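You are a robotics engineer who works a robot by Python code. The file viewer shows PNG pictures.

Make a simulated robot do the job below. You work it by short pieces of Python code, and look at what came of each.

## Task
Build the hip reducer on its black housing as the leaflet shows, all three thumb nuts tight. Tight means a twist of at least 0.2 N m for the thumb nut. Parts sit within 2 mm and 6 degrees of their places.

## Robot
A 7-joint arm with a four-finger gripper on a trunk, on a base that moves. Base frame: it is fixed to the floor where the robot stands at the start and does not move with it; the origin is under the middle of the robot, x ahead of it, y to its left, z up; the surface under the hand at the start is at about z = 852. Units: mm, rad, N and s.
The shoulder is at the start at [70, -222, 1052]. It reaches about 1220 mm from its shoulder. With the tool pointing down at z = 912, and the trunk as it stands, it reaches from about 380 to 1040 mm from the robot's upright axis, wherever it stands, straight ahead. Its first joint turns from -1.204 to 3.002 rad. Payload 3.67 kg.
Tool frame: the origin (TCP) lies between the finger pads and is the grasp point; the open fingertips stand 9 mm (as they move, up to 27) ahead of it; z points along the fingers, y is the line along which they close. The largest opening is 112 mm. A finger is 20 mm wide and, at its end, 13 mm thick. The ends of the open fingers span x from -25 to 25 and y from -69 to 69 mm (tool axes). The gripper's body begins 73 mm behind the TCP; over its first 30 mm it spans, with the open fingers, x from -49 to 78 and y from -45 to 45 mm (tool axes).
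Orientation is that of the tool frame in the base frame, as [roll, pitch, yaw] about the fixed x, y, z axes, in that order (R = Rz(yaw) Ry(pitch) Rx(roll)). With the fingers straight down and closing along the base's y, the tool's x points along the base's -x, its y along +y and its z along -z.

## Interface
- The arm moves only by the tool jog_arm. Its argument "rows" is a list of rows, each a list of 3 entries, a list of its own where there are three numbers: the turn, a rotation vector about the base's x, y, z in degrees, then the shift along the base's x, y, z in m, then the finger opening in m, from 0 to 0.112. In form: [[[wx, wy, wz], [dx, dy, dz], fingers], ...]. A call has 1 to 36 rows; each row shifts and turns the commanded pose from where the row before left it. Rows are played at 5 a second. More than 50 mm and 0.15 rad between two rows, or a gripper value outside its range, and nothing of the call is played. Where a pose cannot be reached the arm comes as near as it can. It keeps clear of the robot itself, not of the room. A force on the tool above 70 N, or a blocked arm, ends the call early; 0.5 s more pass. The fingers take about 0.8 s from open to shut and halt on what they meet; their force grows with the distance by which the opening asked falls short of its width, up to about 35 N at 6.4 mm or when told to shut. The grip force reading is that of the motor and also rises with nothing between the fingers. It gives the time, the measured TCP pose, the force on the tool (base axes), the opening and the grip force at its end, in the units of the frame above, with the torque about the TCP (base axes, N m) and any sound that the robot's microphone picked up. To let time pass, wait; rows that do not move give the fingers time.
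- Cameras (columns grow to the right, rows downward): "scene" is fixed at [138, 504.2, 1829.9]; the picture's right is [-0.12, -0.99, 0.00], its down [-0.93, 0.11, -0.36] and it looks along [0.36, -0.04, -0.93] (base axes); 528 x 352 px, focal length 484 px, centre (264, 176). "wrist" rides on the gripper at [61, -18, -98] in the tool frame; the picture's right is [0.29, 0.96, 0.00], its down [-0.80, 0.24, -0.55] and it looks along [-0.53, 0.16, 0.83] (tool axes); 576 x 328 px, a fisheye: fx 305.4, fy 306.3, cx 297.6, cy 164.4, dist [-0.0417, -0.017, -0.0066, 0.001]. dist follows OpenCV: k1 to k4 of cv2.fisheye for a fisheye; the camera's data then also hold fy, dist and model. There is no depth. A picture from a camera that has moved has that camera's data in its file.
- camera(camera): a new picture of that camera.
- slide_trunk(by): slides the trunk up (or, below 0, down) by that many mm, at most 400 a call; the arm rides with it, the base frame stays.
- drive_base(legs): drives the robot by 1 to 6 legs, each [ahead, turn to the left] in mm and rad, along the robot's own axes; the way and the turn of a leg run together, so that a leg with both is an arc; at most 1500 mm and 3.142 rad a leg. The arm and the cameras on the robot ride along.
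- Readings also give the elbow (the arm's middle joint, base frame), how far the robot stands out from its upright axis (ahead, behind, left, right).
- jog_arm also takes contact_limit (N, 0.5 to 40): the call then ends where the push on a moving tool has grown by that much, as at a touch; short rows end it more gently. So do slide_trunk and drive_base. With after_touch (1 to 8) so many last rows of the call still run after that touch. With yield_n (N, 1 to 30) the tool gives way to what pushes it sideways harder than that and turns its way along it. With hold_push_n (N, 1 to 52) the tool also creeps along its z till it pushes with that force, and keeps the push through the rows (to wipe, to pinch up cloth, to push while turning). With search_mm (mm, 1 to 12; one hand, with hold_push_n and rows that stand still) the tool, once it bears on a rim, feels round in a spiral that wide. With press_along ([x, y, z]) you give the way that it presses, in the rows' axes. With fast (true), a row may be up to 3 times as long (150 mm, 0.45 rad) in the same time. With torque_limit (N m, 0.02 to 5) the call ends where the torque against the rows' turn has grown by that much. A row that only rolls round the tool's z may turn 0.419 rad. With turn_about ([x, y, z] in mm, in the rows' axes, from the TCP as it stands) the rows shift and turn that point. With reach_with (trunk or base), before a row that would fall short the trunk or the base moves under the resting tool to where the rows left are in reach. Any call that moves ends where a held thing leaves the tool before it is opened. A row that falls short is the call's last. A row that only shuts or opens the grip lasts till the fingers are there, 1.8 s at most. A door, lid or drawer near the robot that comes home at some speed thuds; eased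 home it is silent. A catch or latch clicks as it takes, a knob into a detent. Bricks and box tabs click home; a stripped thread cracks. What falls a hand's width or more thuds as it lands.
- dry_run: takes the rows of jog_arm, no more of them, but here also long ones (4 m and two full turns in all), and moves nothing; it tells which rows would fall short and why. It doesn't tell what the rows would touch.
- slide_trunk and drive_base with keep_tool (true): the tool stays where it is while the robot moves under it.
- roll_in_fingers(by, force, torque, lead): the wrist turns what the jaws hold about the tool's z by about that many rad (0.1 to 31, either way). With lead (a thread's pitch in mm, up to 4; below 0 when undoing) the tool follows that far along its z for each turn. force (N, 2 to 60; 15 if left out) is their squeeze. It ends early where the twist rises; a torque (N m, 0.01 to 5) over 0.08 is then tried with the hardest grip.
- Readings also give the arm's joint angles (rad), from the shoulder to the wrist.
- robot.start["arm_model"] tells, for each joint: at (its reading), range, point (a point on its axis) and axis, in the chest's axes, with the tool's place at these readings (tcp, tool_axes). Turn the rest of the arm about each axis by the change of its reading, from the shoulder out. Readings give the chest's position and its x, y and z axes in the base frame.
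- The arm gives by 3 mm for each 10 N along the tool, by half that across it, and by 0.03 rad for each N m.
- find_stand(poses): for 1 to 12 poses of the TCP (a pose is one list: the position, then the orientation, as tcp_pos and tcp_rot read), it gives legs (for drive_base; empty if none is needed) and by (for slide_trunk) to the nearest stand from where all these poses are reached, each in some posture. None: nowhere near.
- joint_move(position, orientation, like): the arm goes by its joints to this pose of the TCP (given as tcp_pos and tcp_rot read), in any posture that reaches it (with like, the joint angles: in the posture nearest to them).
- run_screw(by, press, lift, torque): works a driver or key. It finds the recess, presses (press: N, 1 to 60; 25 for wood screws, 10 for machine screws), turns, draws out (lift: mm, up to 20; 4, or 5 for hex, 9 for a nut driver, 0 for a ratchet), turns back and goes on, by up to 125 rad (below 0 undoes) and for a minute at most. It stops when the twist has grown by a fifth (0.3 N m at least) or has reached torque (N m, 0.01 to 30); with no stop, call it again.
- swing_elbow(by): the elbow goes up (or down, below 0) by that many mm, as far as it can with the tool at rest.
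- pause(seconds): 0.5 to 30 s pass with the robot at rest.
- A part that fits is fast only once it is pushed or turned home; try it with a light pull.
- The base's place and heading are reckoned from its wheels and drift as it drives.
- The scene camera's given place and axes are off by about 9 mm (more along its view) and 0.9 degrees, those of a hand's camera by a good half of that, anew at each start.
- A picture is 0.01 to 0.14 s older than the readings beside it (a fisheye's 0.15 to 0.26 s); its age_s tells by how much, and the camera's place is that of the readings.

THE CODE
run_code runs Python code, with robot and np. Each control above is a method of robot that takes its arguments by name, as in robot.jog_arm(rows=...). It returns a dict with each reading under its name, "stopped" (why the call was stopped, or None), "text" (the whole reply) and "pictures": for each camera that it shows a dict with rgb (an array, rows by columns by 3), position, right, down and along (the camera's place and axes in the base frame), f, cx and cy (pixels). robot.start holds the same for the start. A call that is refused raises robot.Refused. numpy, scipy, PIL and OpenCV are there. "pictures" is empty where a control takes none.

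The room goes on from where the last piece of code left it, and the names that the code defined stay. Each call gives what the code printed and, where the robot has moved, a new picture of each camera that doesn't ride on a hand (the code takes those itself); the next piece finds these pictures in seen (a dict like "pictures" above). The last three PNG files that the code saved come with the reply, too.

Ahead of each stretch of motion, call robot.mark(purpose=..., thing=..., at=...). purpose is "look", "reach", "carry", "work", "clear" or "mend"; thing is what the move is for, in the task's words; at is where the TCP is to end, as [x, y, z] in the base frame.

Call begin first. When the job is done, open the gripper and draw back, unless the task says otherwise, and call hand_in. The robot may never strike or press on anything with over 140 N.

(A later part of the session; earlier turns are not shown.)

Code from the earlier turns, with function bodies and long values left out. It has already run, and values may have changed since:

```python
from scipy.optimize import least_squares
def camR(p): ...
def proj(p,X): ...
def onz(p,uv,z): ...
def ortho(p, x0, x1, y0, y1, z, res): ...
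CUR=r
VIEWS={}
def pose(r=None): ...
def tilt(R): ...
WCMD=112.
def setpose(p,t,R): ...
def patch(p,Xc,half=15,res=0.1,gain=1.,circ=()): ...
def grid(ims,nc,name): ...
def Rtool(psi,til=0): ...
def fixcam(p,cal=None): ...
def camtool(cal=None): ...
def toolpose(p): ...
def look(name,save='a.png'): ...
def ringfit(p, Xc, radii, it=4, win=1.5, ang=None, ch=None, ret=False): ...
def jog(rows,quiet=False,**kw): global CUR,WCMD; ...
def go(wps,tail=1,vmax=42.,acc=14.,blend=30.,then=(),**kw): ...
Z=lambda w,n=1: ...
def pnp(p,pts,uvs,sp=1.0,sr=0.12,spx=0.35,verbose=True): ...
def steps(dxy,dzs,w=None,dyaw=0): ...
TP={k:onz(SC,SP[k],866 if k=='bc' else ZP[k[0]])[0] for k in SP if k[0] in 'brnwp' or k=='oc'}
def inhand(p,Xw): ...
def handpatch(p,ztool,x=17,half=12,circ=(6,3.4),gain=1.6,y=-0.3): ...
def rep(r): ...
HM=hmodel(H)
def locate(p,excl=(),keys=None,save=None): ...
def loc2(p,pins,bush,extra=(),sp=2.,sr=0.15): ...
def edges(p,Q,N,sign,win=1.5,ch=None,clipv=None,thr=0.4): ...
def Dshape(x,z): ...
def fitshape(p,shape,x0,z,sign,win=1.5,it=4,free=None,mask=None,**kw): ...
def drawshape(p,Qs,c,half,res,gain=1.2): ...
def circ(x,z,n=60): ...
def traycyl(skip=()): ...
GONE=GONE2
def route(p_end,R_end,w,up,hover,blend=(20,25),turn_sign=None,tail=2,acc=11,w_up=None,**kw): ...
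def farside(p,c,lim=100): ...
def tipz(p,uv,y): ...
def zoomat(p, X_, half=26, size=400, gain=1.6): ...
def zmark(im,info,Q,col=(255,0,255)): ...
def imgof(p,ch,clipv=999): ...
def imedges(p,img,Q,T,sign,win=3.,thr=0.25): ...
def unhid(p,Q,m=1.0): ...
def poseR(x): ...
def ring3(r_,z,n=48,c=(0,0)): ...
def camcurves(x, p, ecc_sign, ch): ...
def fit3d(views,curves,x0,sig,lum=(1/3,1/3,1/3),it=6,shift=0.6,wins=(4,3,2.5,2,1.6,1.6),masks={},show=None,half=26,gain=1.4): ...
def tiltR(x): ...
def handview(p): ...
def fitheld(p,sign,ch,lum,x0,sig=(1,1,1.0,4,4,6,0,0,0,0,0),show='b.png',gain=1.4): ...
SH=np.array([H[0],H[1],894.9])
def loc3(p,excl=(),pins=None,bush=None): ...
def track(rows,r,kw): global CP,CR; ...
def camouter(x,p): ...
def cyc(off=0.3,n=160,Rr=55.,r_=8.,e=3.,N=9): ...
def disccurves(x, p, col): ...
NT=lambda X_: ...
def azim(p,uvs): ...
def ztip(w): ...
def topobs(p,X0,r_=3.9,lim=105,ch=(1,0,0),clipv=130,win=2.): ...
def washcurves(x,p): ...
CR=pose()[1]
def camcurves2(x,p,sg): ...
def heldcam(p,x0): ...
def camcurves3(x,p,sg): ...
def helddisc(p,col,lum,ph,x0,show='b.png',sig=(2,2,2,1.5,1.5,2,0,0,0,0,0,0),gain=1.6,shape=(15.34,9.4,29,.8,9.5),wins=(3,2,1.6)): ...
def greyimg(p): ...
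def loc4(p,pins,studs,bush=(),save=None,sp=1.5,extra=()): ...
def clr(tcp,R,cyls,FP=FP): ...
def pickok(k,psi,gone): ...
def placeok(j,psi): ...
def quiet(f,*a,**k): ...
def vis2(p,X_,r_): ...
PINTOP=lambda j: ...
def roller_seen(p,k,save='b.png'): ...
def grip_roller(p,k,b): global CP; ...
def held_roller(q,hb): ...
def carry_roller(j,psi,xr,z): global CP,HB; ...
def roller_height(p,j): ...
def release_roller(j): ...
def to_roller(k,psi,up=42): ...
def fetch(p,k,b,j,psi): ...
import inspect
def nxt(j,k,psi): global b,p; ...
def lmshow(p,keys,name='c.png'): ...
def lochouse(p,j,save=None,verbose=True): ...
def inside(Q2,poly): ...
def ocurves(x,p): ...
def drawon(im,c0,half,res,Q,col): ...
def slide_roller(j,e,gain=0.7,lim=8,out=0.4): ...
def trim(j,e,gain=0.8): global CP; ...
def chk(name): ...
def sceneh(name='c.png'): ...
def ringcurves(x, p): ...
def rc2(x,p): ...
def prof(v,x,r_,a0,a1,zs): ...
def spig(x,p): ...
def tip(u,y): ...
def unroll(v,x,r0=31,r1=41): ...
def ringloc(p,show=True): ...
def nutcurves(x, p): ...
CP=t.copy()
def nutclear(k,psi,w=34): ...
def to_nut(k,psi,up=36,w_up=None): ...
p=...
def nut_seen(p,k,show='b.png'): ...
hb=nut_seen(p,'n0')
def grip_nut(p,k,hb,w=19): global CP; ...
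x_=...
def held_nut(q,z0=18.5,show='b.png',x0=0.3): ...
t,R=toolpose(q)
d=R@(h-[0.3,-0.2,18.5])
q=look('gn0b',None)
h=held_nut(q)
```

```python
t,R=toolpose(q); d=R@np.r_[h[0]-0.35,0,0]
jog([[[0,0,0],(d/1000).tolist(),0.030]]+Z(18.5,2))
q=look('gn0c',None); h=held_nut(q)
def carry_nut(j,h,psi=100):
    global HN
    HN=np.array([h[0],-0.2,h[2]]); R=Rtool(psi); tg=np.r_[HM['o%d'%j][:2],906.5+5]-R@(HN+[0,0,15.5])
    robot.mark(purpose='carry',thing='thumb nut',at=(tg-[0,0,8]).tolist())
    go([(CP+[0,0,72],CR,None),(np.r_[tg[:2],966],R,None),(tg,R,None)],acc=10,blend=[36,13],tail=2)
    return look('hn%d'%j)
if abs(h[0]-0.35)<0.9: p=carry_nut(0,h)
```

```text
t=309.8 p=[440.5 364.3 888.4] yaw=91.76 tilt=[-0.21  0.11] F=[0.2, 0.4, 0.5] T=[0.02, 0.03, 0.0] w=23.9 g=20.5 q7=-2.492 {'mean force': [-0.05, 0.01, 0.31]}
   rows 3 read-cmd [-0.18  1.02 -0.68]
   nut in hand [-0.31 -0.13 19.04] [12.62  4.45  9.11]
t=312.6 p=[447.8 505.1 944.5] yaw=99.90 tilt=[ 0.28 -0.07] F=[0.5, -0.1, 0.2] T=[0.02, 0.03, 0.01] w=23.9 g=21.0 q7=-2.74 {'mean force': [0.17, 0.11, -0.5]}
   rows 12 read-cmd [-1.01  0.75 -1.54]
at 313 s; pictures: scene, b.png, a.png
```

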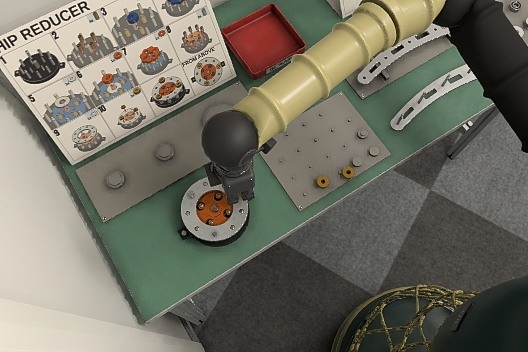

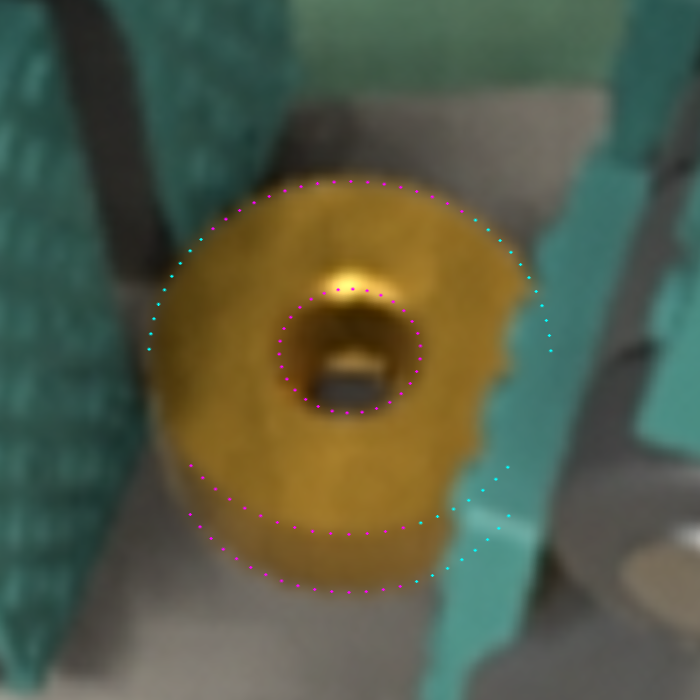

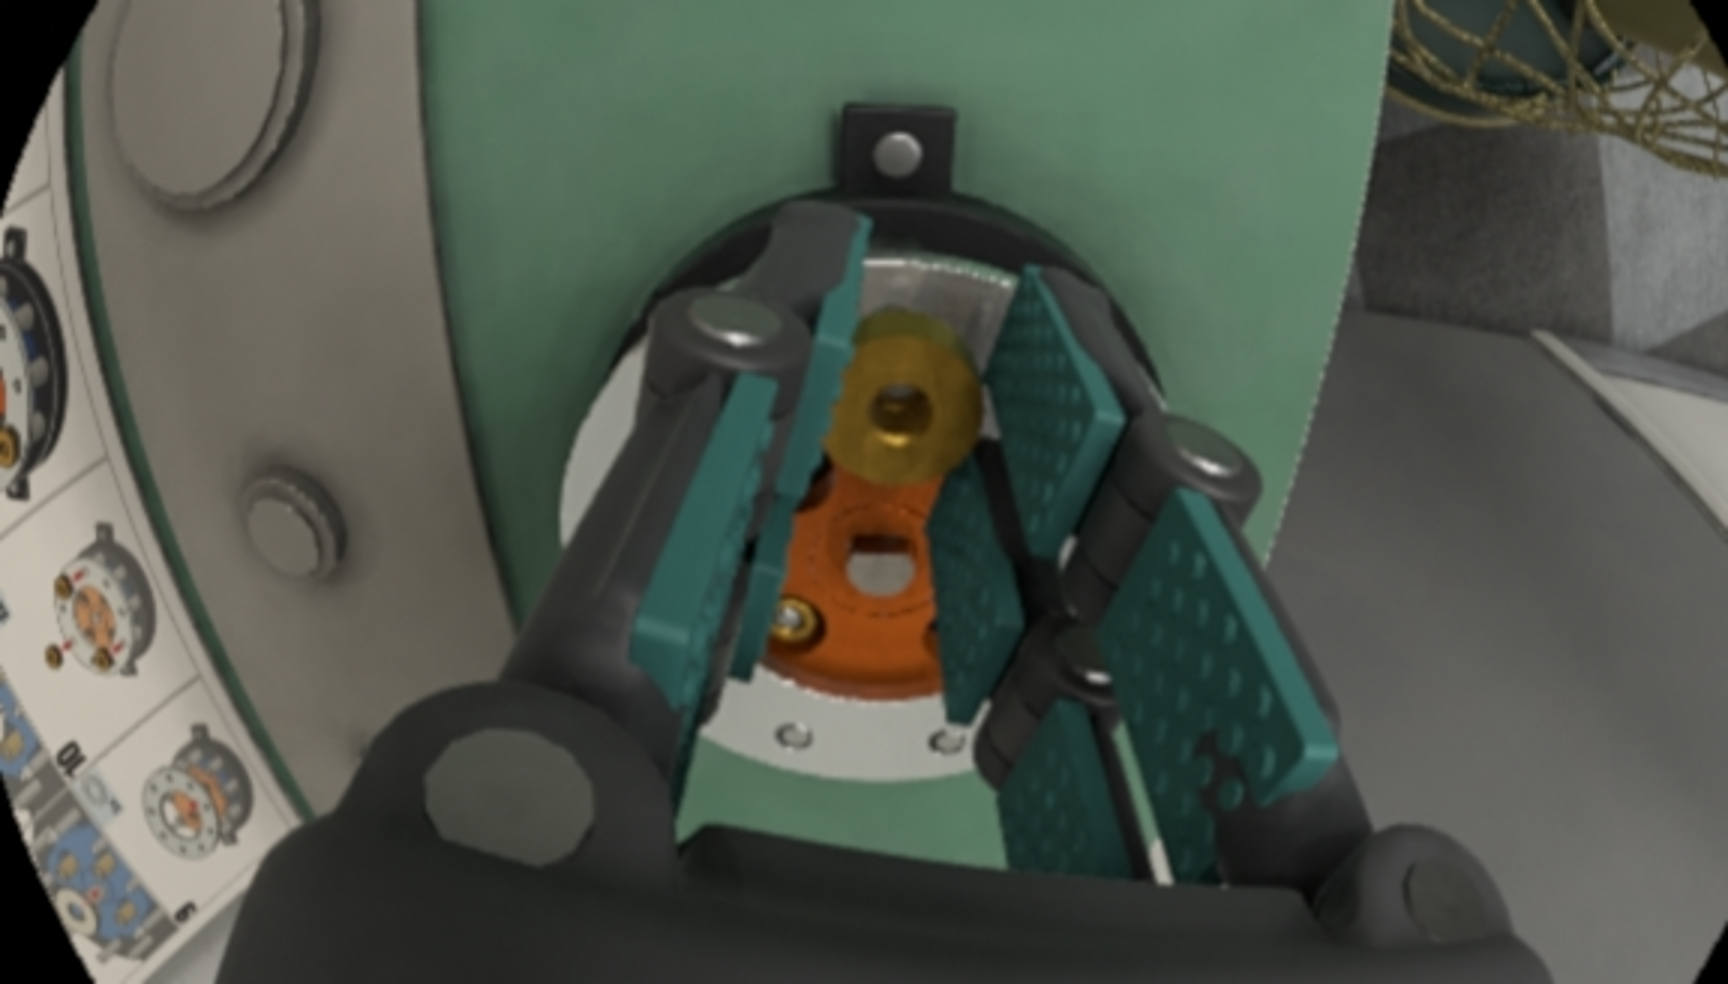

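```python
# ear bolts from earlier, well located views
def bolt(v,X0):
    x,e_,n_=fitshape(greyimg(v),circ,[X0[0],X0[1],4.8],X0[2],-1,win=2.5,ch=(1,0,0),clipv=110); return proj(v,np.r_[x[:2],X0[2]])[0],x[2],e_
def tri2(vs,us,X0):
    r_=least_squares(lambda X_:np.concatenate([proj(v,X_)[0]-u for v,u in zip(vs,us)]),X0,loss='soft_l1',f_scale=0.3); return r_.x,np.round(r_.fun,1)
EB={}
for k,names,u0 in (('e0',['h1_','rel1','h8_','hn0'],None),('e1',['h3_','h3_b','h3_e','h5_','rel5','rel3'],None)):
    v=VIEWS['h1_' if k=='e0' else 'h3_']; X0=np.array(onz(v,np.array((679,152) if k=='e0' else (1213,160))/3.-1/3,861)).ravel()
    vs=[VIEWS[n] for n in names if n!='hn0' and vis2(VIEWS[n],X0,6)]
    for it in range(3):
        o=[bolt(v,X0) for v in vs]; X0,res=tri2(vs,[a[0] for a in o],X0)
    EB[k]=X0; print(k,X0,len(vs),res,[round(a[1],1) for a in o],np.hypot(*(X0-SH)[:2]),np.degrees(np.arctan2(*(X0-SH)[1::-1])))
print((EB['e0']+EB['e1'])/2,SH)
RING=np.r_[SH[0]+0.2,SH[1]+0.1,896.5,0,0,13.95,67.81,37.78,4.49,55,5]
def rc3(x,p):
    o=rc2(x,p); t,R=toolpose(p); out=[]
    for Q,T,sg,ch,vis in o:
        S=p['position']+(Q-p['position'])*np.linspace(0.5,1,40)[:,None,None]; ok=np.ones(len(Q),bool)
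        for c,ztop in [((t+R@HN)[:2],(t+R@HN)[2])]+[(HM['o%d'%j][:2],913) for j in (0,3,6)]:
            ok&=~((np.linalg.norm(S[...,:2]-c,axis=2)<14.5)&(S[...,2]<ztop+1)&(S[...,2]>ztop-17)).any(0)
        out.append((Q,T,sg,ch,vis&ok&unhid(p,Q,2.5)))
    return out
def byring(p,show='c.png'):
    fixcam(p); x=fit3d([p],rc3,RING,[3,3,3,0.1,0.1,0.2,0,0,0,0,0],shift=0.02,wins=(5,4,3,2,1.6),show=show,half=80,gain=1.1)
    Rd=poseR(RING)@poseR(x).T; setpose(p,RING[:3]+Rd@(p['position']-x[:3]),Rd@camR(p)); return toolpose(p)
t,R=byring(p); h=held_nut(p,19); print('tool',t,tilt(R))
print('bolt',np.array(onz(p,bolt(p,EB['e0'])[0],EB['e0'][2])).ravel()-EB['e0'])
for hh in (h,[0.3,-0.3,17.9]): print('nut foot - stud',t+R@(np.array(hh)+[0,0,15.5])-np.r_[HM['o0'][:2],906.5])
grid([patch(p,X_,10,.05,1.3,c_) for X_,c_ in ((HM['i1'],(3,5.9)),(HM['o4']+[0,0,1],(3,4)),(HM['o5']+[0,0,1],(3,4)),(EB['e0'],(4.8,)))],4,'a.png')
```

```text
e0 [458.43 482.65 856.07] 3 [-0.1 -0.2 -0.1  0.2  0.1 -0.2] [np.float64(4.8), np.float64(4.8), np.float64(4.8)] 78.93531633628989 -66.25495701625135
e1 [395.13 626.05 857.21] 5 [-0.2 -0.  -0.1 -0.1  0.1  0.  -0.1 -0.1  0.2 -0. ] [np.float64(4.9), np.float64(4.9), np.float64(5.0), np.float64(4.9), np.float64(5.0)] 77.82137417417506 113.89438675960825
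[426.78 554.35 856.64] [426.65 554.9  894.9 ]
fit [427.57 553.33 897.4    0.09  -0.06  13.24  67.81  37.78   4.49  55.     5.  ] med 0.17 n 62 shift [-0.  0.]
   nut in hand [-2.54  0.97 24.18] [12.62  4.78  9.93]
tool [447.9  507.31 942.97] [ 0.26 -0.07]
bolt [0.43 3.02 0.  ]
nut foot - stud [-2.29  4.9  -3.22]
nut foot - stud [-0.55  2.35  3.07]
at 313 s; pictures: c.png, b.png, a.png
```

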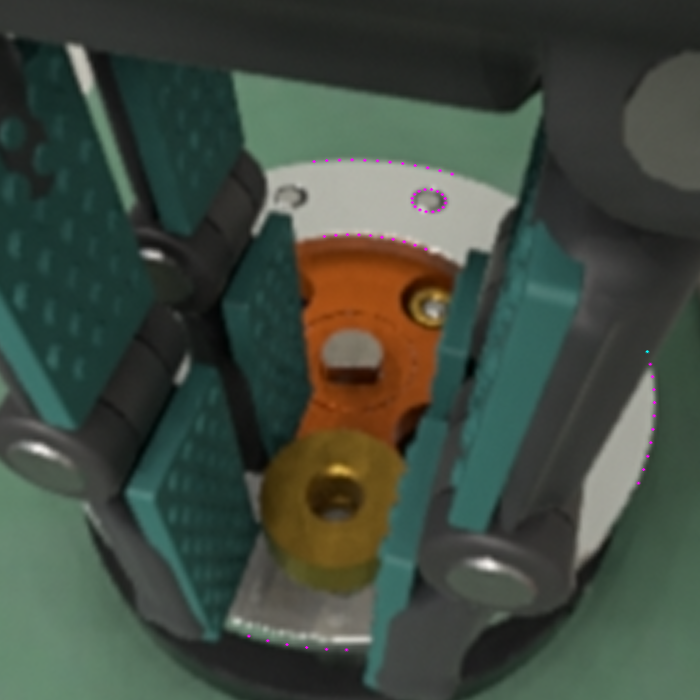

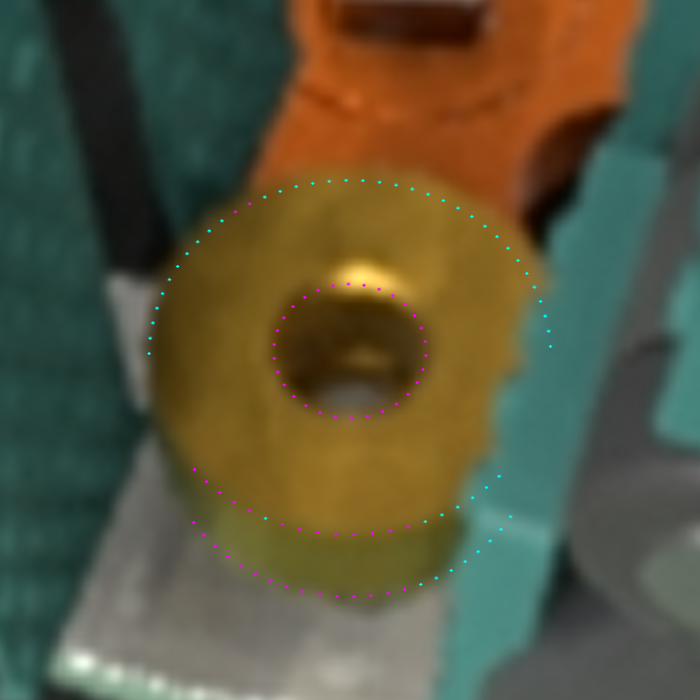

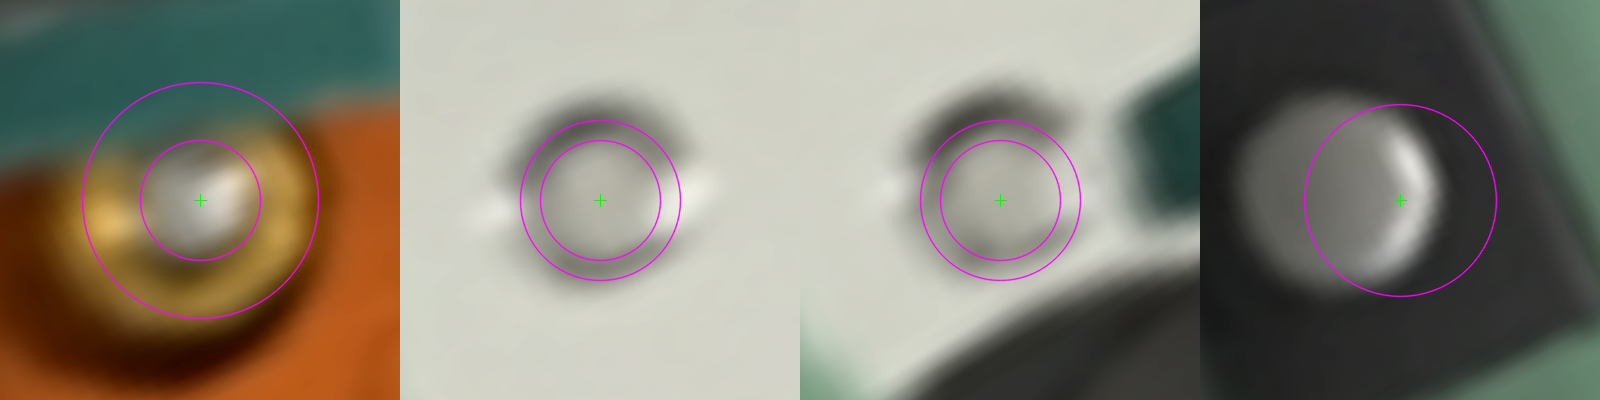

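```python
u_=(EB['e0']-EB['e1'])[:2]/2; EB['e0']=np.r_[458.4,482.85,856.4]; EB['e1']=np.r_[395.0,626.3,856.8]
def hiddenby(p,Q,nuts):
    S=p['position']+(Q-p['position'])*np.linspace(0.4,1,80)[:,None,None]; hid=False
    for c in nuts: hid|=((np.linalg.norm(S[...,:2]-c[:2],axis=2)<13.5)&(S[...,2]<c[2]+.5)&(S[...,2]>c[2]-16)).any()
    return hid
NUTS={}
def locnut(p,held=True,show='a.png',extra=()):
    fixcam(p); t0=p['position'].copy(); R0_=camR(p)
    for it in range(3):
        t,R=toolpose(p); nuts=list(NUTS.values())+([t+R@HN] if held else []); pts=[];uv=[];used=[]; g=greyimg(p)
        def seeable(X_,r_,k=None): return (k in extra or vis2(p,X_,r_)) and not hiddenby(p,ring3(r_,0,8)[0]+X_,nuts)
        for k,X0 in EB.items():
            if seeable(X0,5.5,k): pts.append(X0); uv.append(bolt(p,X0)[0]); used.append(k)
        for j in (1,2,4,5,7,8):
            X0=np.r_[HM['o%d'%j][:2],896.3]
            if seeable(X0,4.5,'o%d'%j):
                # dark ring between pin and hole
                a=ortho(g,X0[0]-10,X0[0]+10,X0[1]-10,X0[1]+10,X0[2],0.1)[...,0].astype(np.float32); A=np.linspace(0,2*np.pi,48,endpoint=False); best=(-1e9,0,0)
                rng=range(-24,25,2) if it==0 else range(-10,11)
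                for i in rng:
                    for jj in rng:
                        f=lambda r_:a[np.round(99.5+i+r_*10*np.sin(A)).astype(int),np.round(99.5+jj+r_*10*np.cos(A)).astype(int)]
                        sc=np.sqrt(np.clip(np.minimum(f(5.8),f(2.2)+25)-f(4.1),0,None)).mean()
                        if sc>best[0]: best=(sc,i,jj)
                pts.append(X0); uv.append(proj(p,X0-[best[1]*.1,best[2]*.1,0])[0]); used.append('o%d'%j)
        for k in ('i0','i1','i2','i3'):
            X0=np.r_[HM[k][:2],888.3]
            if seeable(X0,5,k):
                S=p['position']+(X0-p['position'])*(p['position'][2]-896.5)/(p['position'][2]-888.3)
                if np.hypot(*(S-SH)[:2])<33.5: res=ringfit(p,X0,[(5.9,-1),(3.7,1)],ch=[1,1.4,-1.2],win=2.0 if it==0 else 1.2); pts.append(X0); uv.append(proj(p,res[0])[0]); used.append(k)
        setpose(p,t0,R0_); pnp(p,pts,uv,sp=1.5,sr=.12,spx=0.4,verbose=it==2)
    print('   used',used)
    if show: grid([patch(p,X_,10,.05,1.3,(4,)) for X_ in pts],min(4,len(pts)),show)
    return toolpose(p)
HN=np.array([0.1,-0.25,18.3])
t,R=locnut(p,extra=('o5','i1')); e=t+R@(HN+[0,0,15.5])-np.r_[HM['o0'][:2],906.5]; print(t,e)
grid([handpatch(VIEWS[n],18.3,x=0.1,y=-0.25,half=16,circ=(12.62,4.7),gain=1.4) for n in ('gn0c','hn0')],2,'b.png')
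```

```text
pnp [ 0.02 -1.22  1.52  0.03  0.04  0.11] res [-0.0, -0.1, 2.3, 1.5, 0.2, -0.1, -0.0, -0.3, -1.3, 0.0]
   used ['e0', 'e1', 'o4', 'o5', 'i1']
[447.81 504.09 945.39] [-0.71 -0.62  5.09]
at 313 s; pictures: a.png, b.png
```

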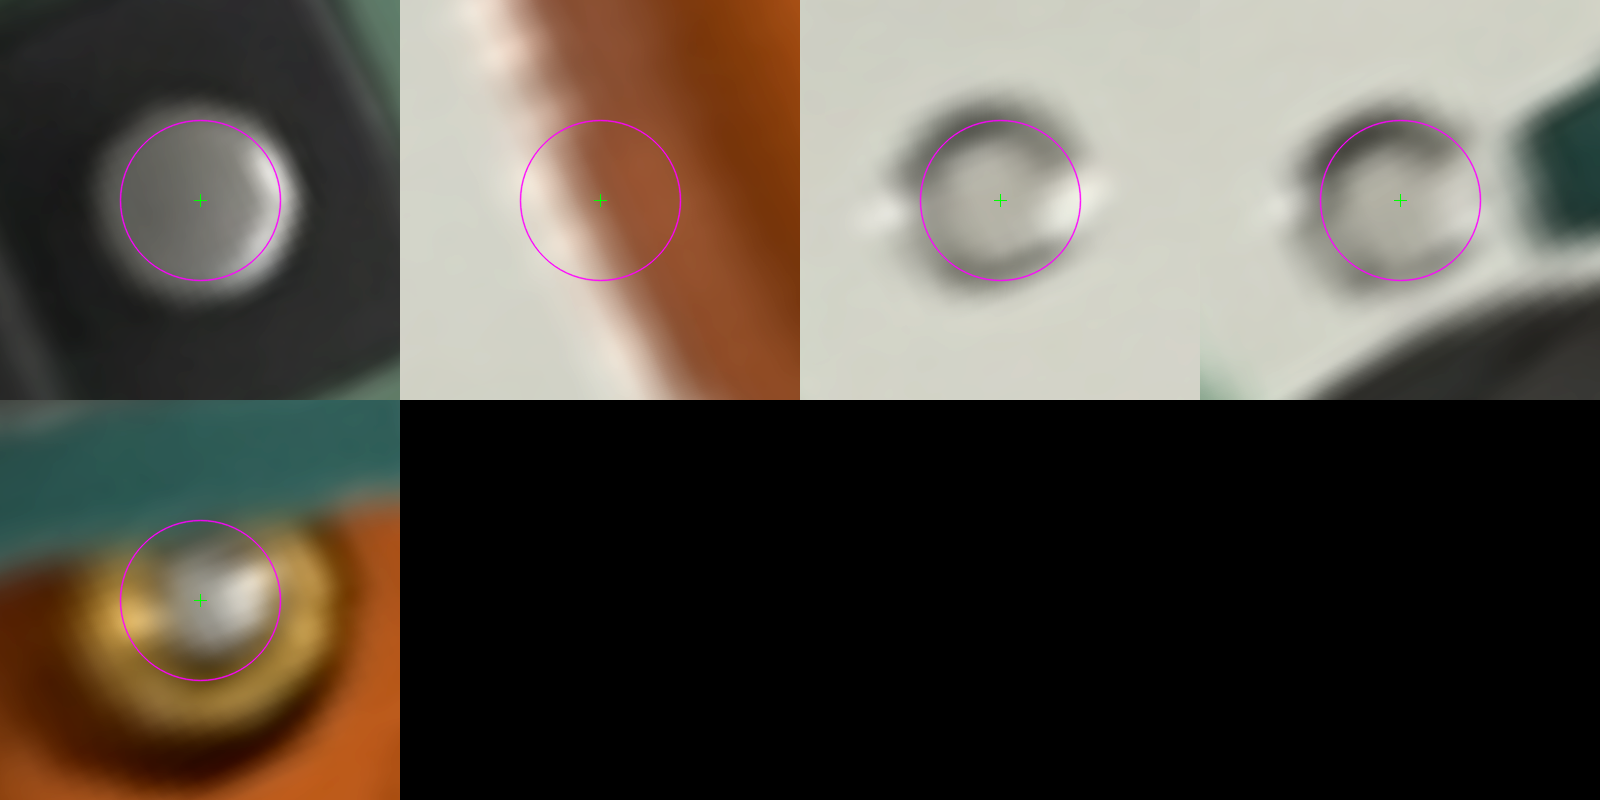

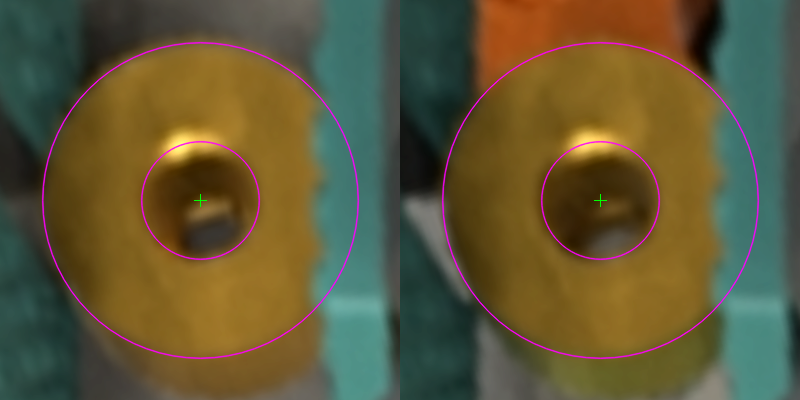

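```python
src=inspect.getsource(locnut).replace("if seeable(X0,5.5,k): pts.append","if seeable(X0,5.5,k) and boltfree(p,X0): pts.append")
def boltfree(p,X0):
    S=p['position']+(X0-p['position'])*np.linspace(0.5,1,80)[:,None]; return not ((np.hypot(*(S-SH)[:,:2].T)<72.5)&(S[:,2]<897)&(S[:,2]>862)).any()
exec(src)
t,R=locnut(p,extra=('o5','i1')); e=t+R@(HN+[0,0,15.5])-np.r_[HM['o0'][:2],906.5]; print(t,e,CP)
```

```text
pnp [-0.15 -1.1   1.43  0.   -0.01  0.04] res [0.1, -0.1, 0.3, 0.1, 0.2, -0.2, -1.1, 0.2]
   used ['e0', 'o4', 'o5', 'i1']
[447.81 504.19 945.24] [-0.68 -0.54  4.94] [448.66 504.46 945.81]
at 313 s; pictures: a.png
```

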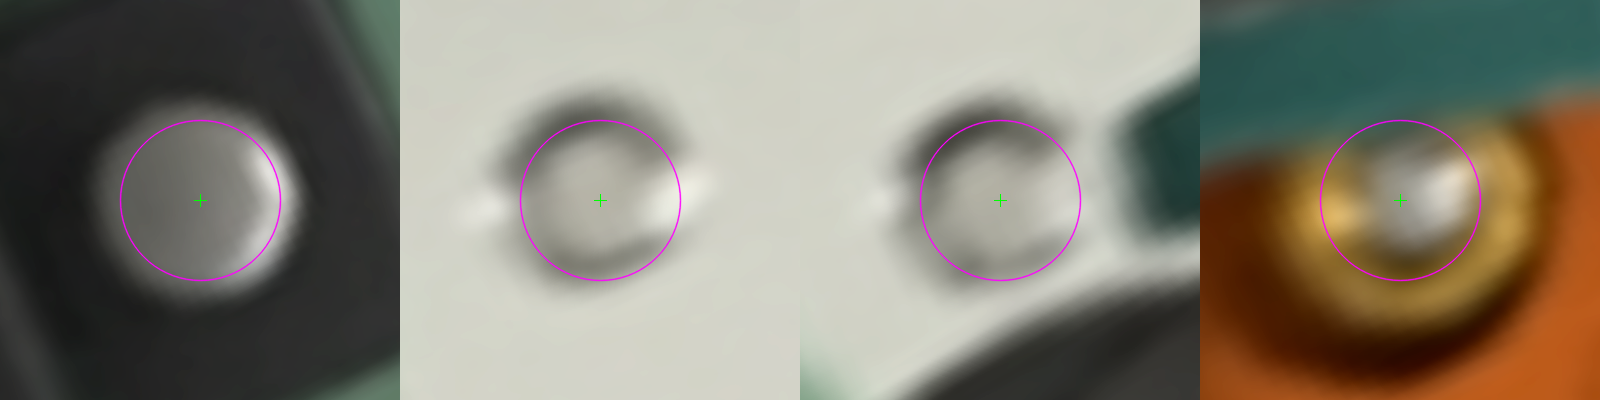

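```python
CP=t.copy()
r=jog(steps([0.5,0.4],[2.5,1.8,1.5,1.5,1.5,1.5,1.5,1.5,1.5])+Z(WCMD,1),contact_limit=4)
p=look('hn0b'); t,R=locnut(p,extra=('o5',),show=None); e=t+R@(HN+[0,0,15.5])-np.r_[HM['o0'][:2],906.5]; print(t,e,r['text'][-260:])
```

```text
t=314.8 p=[448.2 505.1 937. ] yaw=99.84 tilt=[ 0.04 -0.05] F=[-1.2, -0.5, 0.8] T=[0.01, -0.01, -0.03] w=23.9 g=21.7 q7=-2.742 {'stopped': 'stopped in row 8: the force on the tool changed by as much as was asked'}
   rows 10 read-cmd [-0.11  0.51  6.56]
pnp [ 0.24 -1.53 -0.01 -0.02 -0.02  0.06] res [-0.1, -0.1, 0.2, 0.0, 0.0, 0.0]
   used ['e0', 'o4', 'o5']
[449.02 503.64 936.54] [ 0.43 -1.13 -3.76] : [0.3, 0.7, 1053.2]
chest axes: [[0.7235, 0.6903, -0.0001], [-0.6903, 0.7235, 0.0002], [0.0002, -0.0001, 1.0]]
stopped in row 8: the force on the tool changed by as much as was asked; the commanded pose now lies on the row's line, as far along as the tool got
at 315 s; pictures: scene, a.png
```

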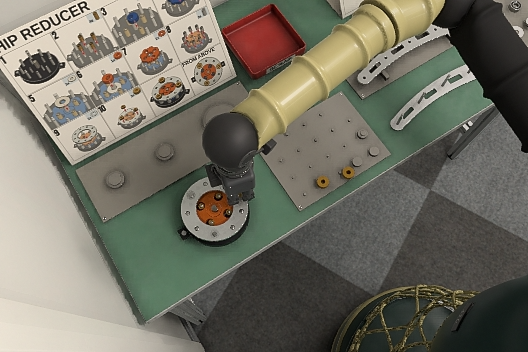

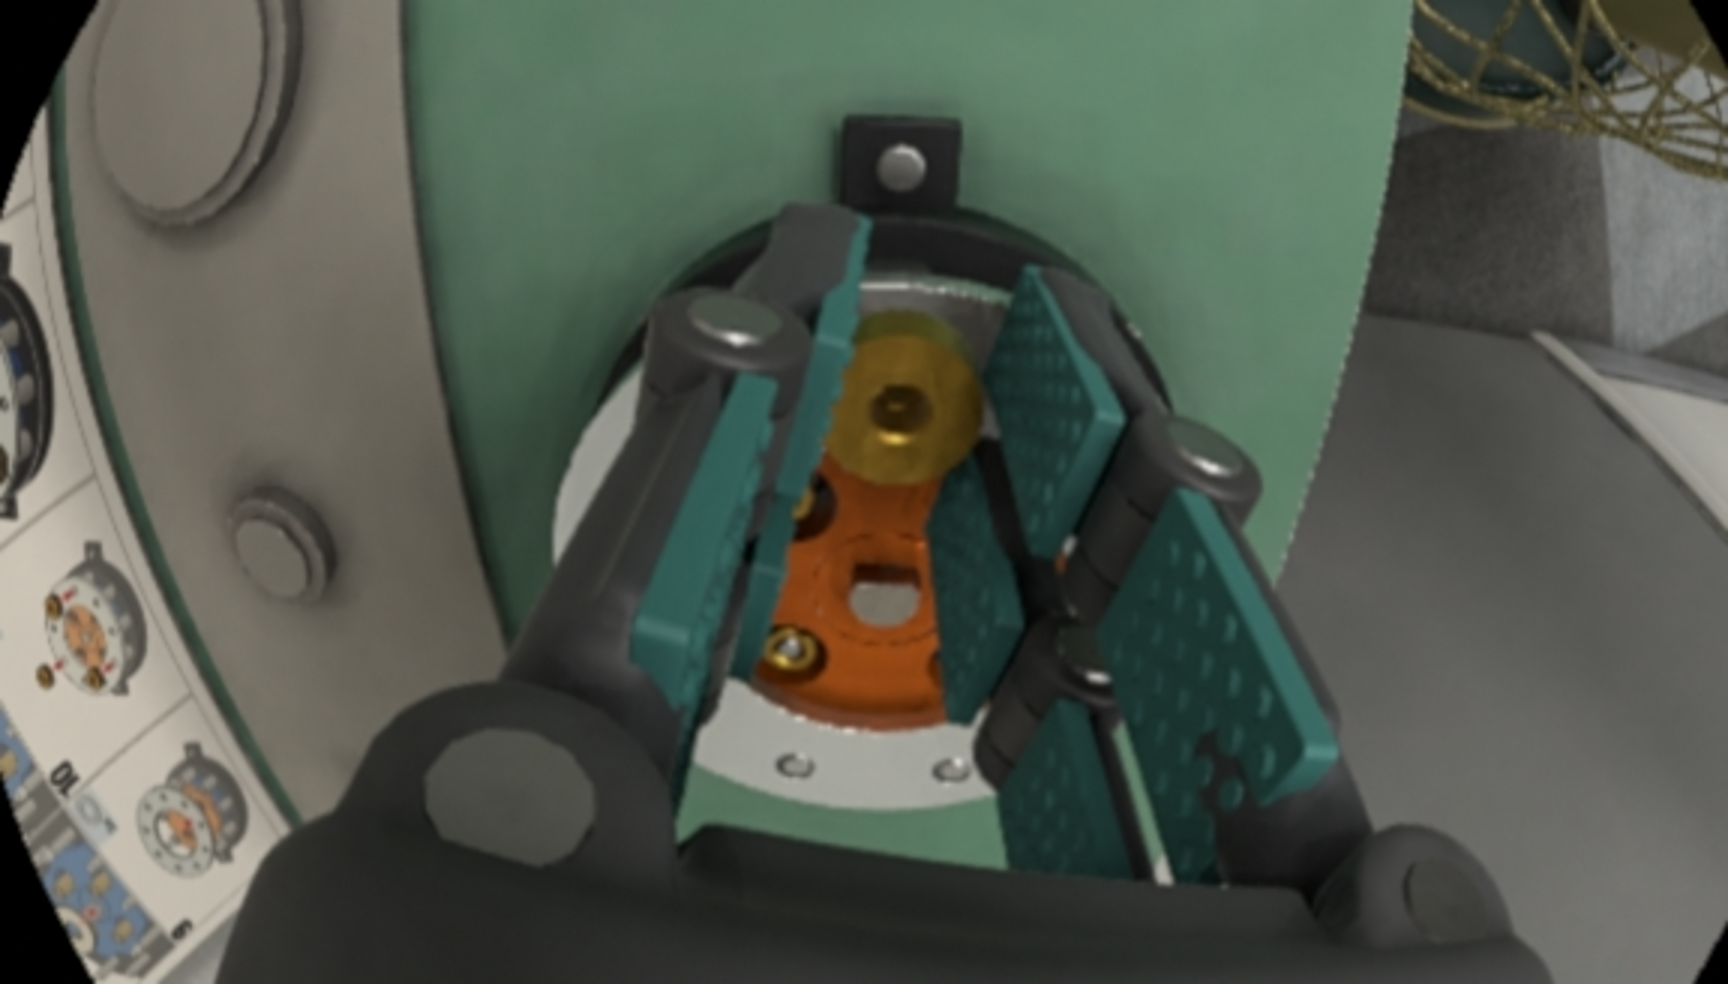

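```python
w=WCMD/1000
rows=Z(WCMD,1)+[[[0,0,-a],[0,0,0],w] for a in [12,18]+[23]*11+[18,10]]+Z(WCMD,1)
print(robot.dry_run(rows=rows)['text'][:300])
robot.mark(purpose='work',thing='thumb nut',at=[449,504.7,930.5])
z_before=t[2]
r=jog(rows,hold_push_n=4,torque_limit=0.15); print(r['text'][-300:])
p=look('tn0a'); t,R=locnut(p,show='b.png'); print(t,t[2]-z_before)
```

```text
every row is in reach
t=319.6 p=[449.8 506.  934.6] yaw=148.83 tilt=[0.04 0.28] F=[-2.3, -1.9, 4.7] T=[-0.03, 0.09, -0.02] w=23.9 g=21.1 q7=2.473 
   rows 17 read-cmd [ 1.54  1.16 -2.4 ]
w a turn about the tool's z of: [1.047, -5.585]
trunk travel left (down, up): [-501.0, 339.0]
robot x, y, heading: [-1.8, -1.0, 0.763]
stands out: [733.0, 280.0, 300.0, 418.0]
chest position: [0.3, 0.2, 1053.1]
chest axes: [[0.7236, 0.6903, 0.0002], [-0.6903, 0.7236, 0.0005], [0.0002, -0.0005, 1.0]]
pnp [ 0.09  0.66  0.48  0.04 -0.08  1.45] res [-0.1, -1.0, -0.3, 0.5, 0.6, 0.3, -0.0, 0.0, 0.0, -0.2]
   used ['e0', 'o2', 'o4', 'o7', 'i1']
[449.15 504.18 934.99] -1.5445008159026656
at 320 s; pictures: scene, a.png, b.png
```

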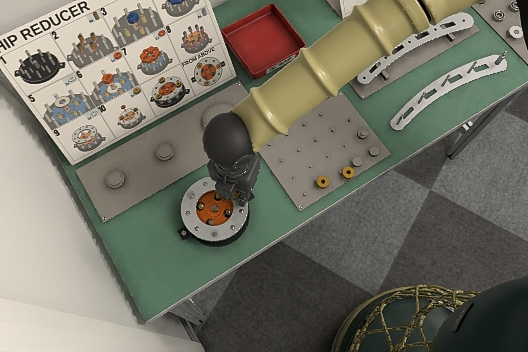

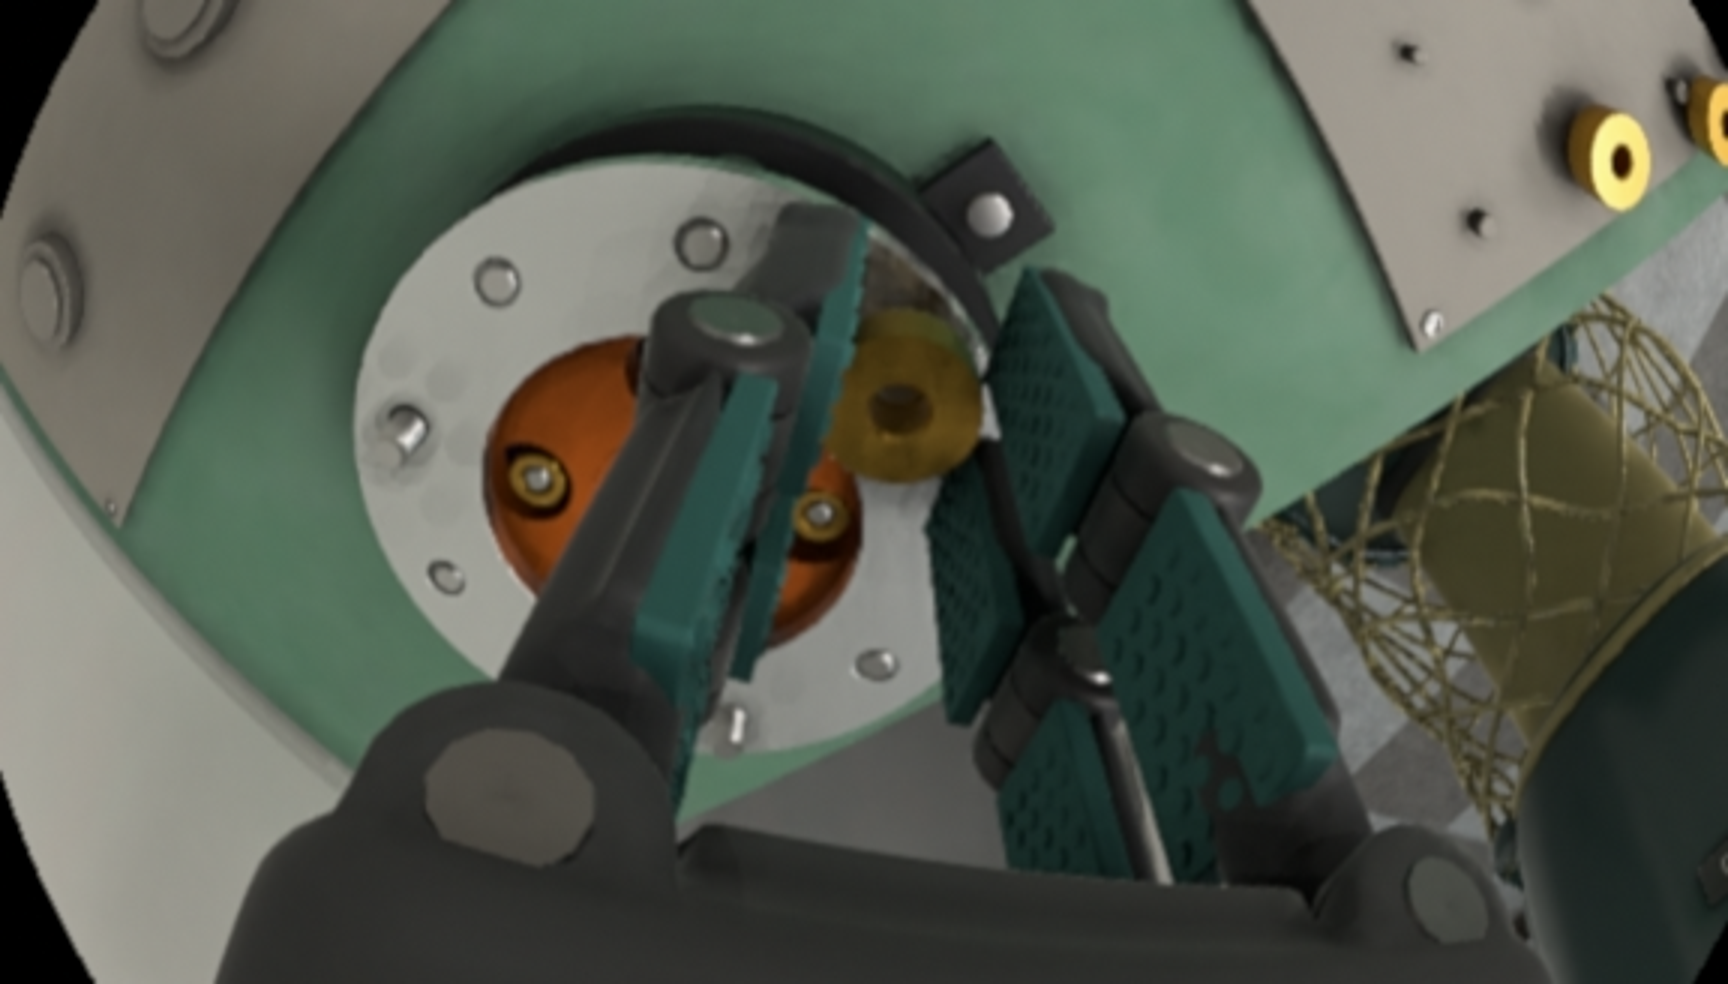

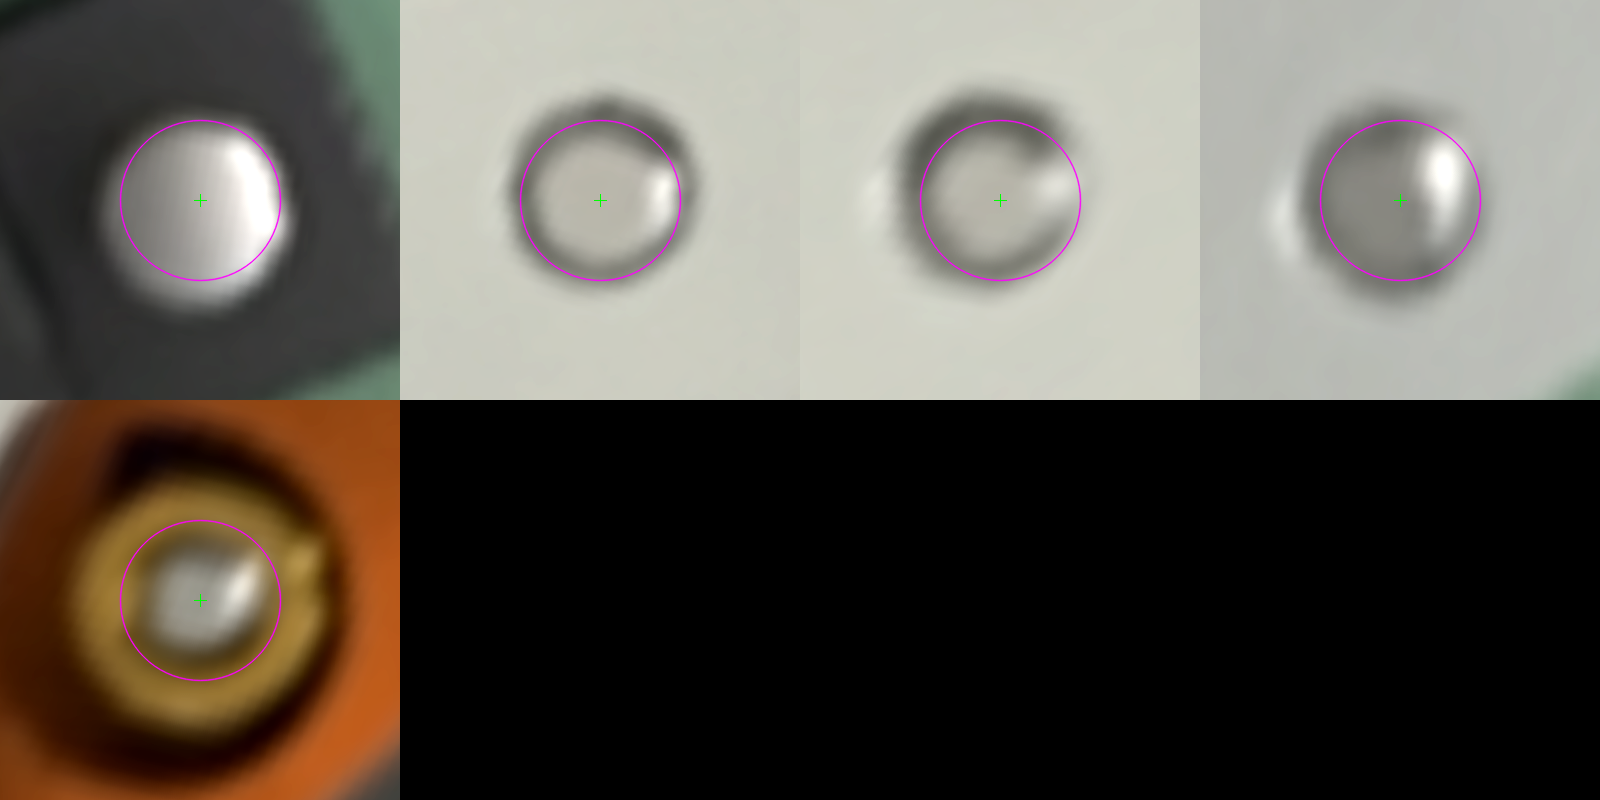

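```python
def roll(**kw):
    global CUR,CP,CR,WCMD
    r=robot.roll_in_fingers(**kw); CUR=r; CP,CR=pose(r); WCMD=r['width']; rep(r); print({k:v for k,v in r.items() if k not in ('pictures','text','joint angles','chest axes','chest position','elbow','stands out','tcp_pos','tcp_rot','force','torque','width','grasp_force','t') and 'trunk' not in k and 'robot' not in k}); print(r['text'].split('\n')[-2:]); return r
nt0=t[2]-HN[2]; print('nut top before',nt0)
r=roll(by=12.6,force=15,torque=0.35,lead=1.25)
p=look('tn0b'); t,R=locnut(p,show=None); print(t); h=held_nut(p,17); print('nut',t+R@h)
```

```text
nut top before 916.6926658934547
t=361.0 p=[448.8 505.7 932.9] yaw=146.71 tilt=[-0.7  -0.13] F=[-0.3, -0.2, 0.3] T=[0.06, 0.03, 0.03] w=36.9 g=0.1 q7=2.396 {'mean force': [-0.34, -0.2, 0.13], 'fingers rolled': 12.601, 'strokes': 5}
{'stopped': None, 'mean force': [-0.34, -0.2, 0.13], 'fingers rolled': 12.601, 'strokes': 5}
['fingers rolled: 12.601', 'strokes: 5']
pnp [-0.2  -0.9   0.09 -0.04 -0.02  0.02] res [0.3, -0.5, 0.1, 0.4, 0.2, -0.0, -0.6, 0.5, -0.0, -0.5]
   used ['e0', 'o2', 'o4', 'o7', 'i3']
[448.62 504.91 932.34]
   nut in hand [-0.29  0.35 21.46] [12.62  4.88 10.12]
nut [447.93 504.74 910.89]
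at 361 s; pictures: scene, a.png, b.png
```

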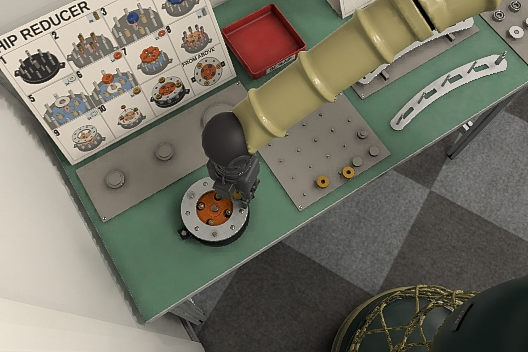

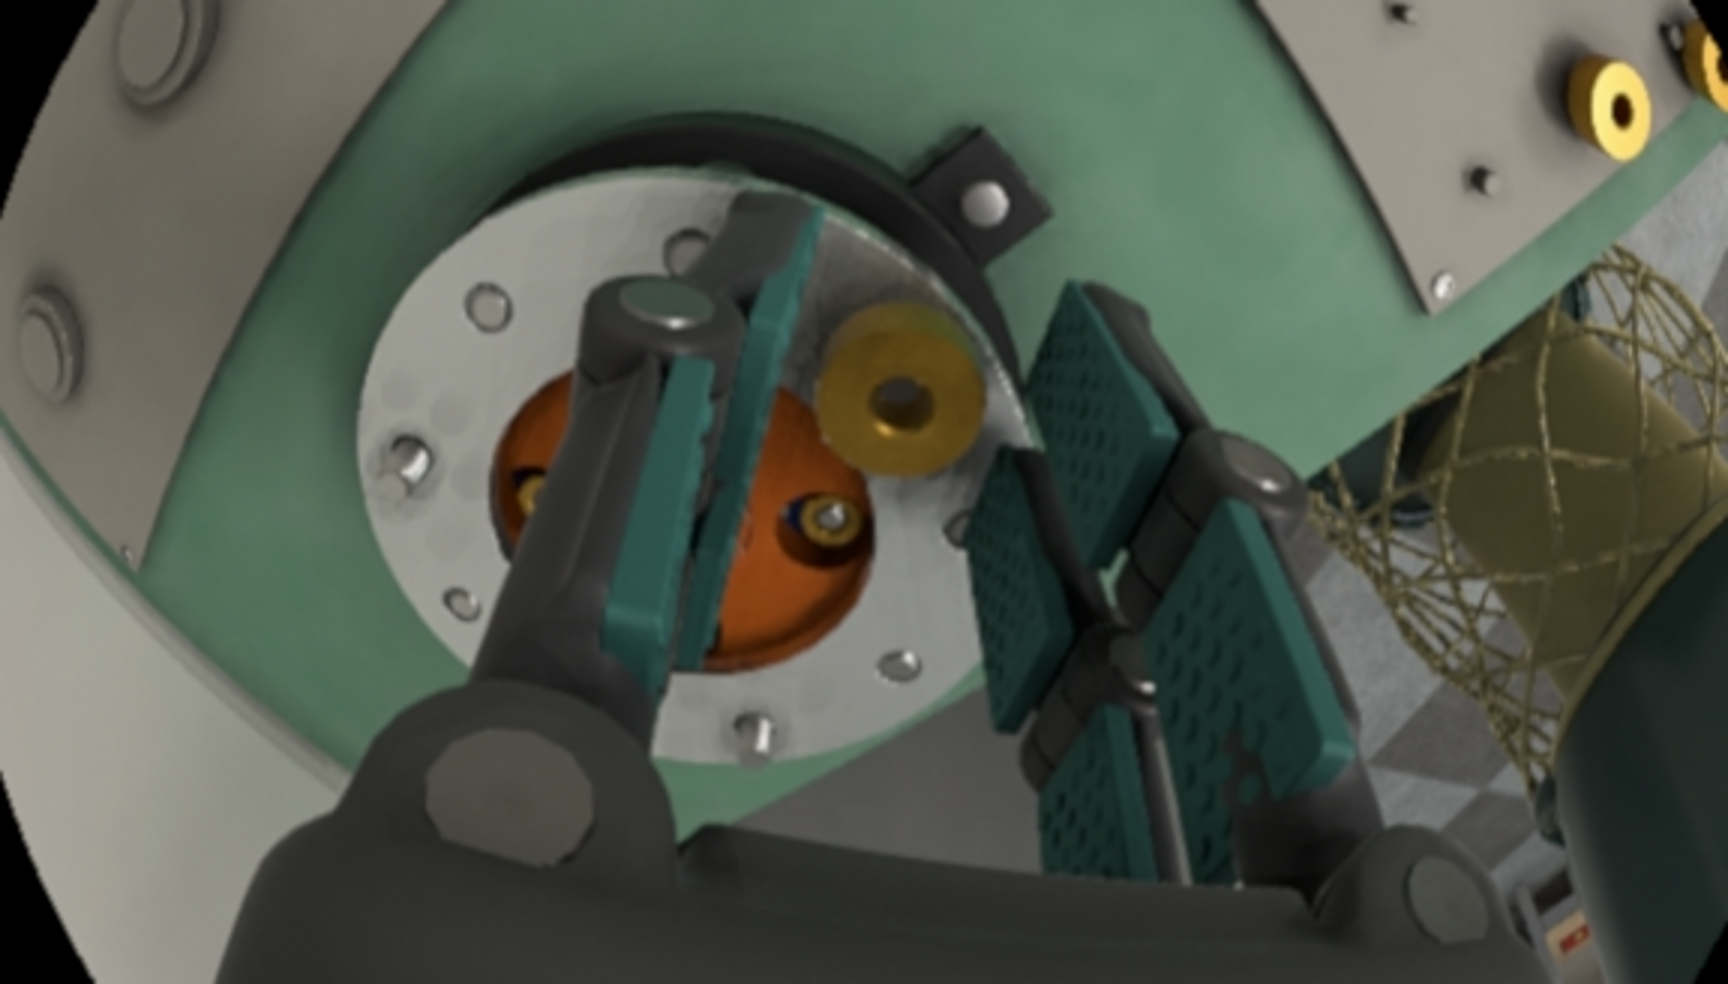

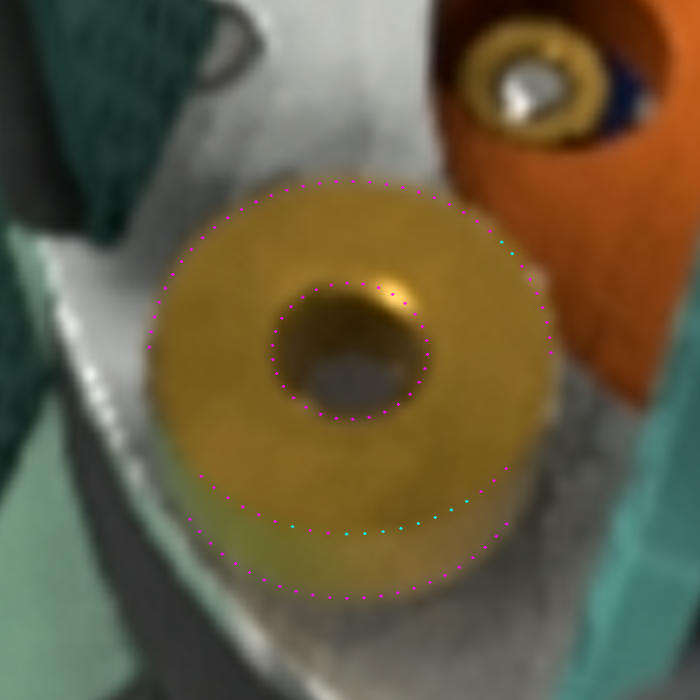

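```python
def nut_on(p,j,z0,show=None):
    x=quiet(fit3d,[p],nutcurves,np.r_[HM['o%d'%j][:2],z0,0,0,0,12.65,4.8,9.3],[2,2,0.01,0,0,0,0.4,0.2,0.3],shift=0.02,wins=(6,4,3,2,1.6),show=show,half=22)
    c=p['position']; d=x[:3]-c; s_=((HM['o%d'%j][:2]-c[:2])@d[:2])/(d[:2]@d[:2]); X_=c+s_*d; print('   nut top',X_,'side miss',(X_-HM['o%d'%j])[:2],'r',x[6]*s_,'in hand',inhand(p,X_)); return X_
X_=nut_on(p,0,913,'b.png')
X0_=nut_on(VIEWS['tn0a'],0,916.5)
```

```text
nut top [448.9  504.5  912.73] side miss [-0.05 -0.19] r 12.418668082001325 in hand [ 0.64  0.04 19.61]
   nut top [448.88 504.32 915.16] side miss [-0.08 -0.36] r 12.714873096080396 in hand [-0.28  0.11 19.83]
at 361 s; pictures: b.png
```

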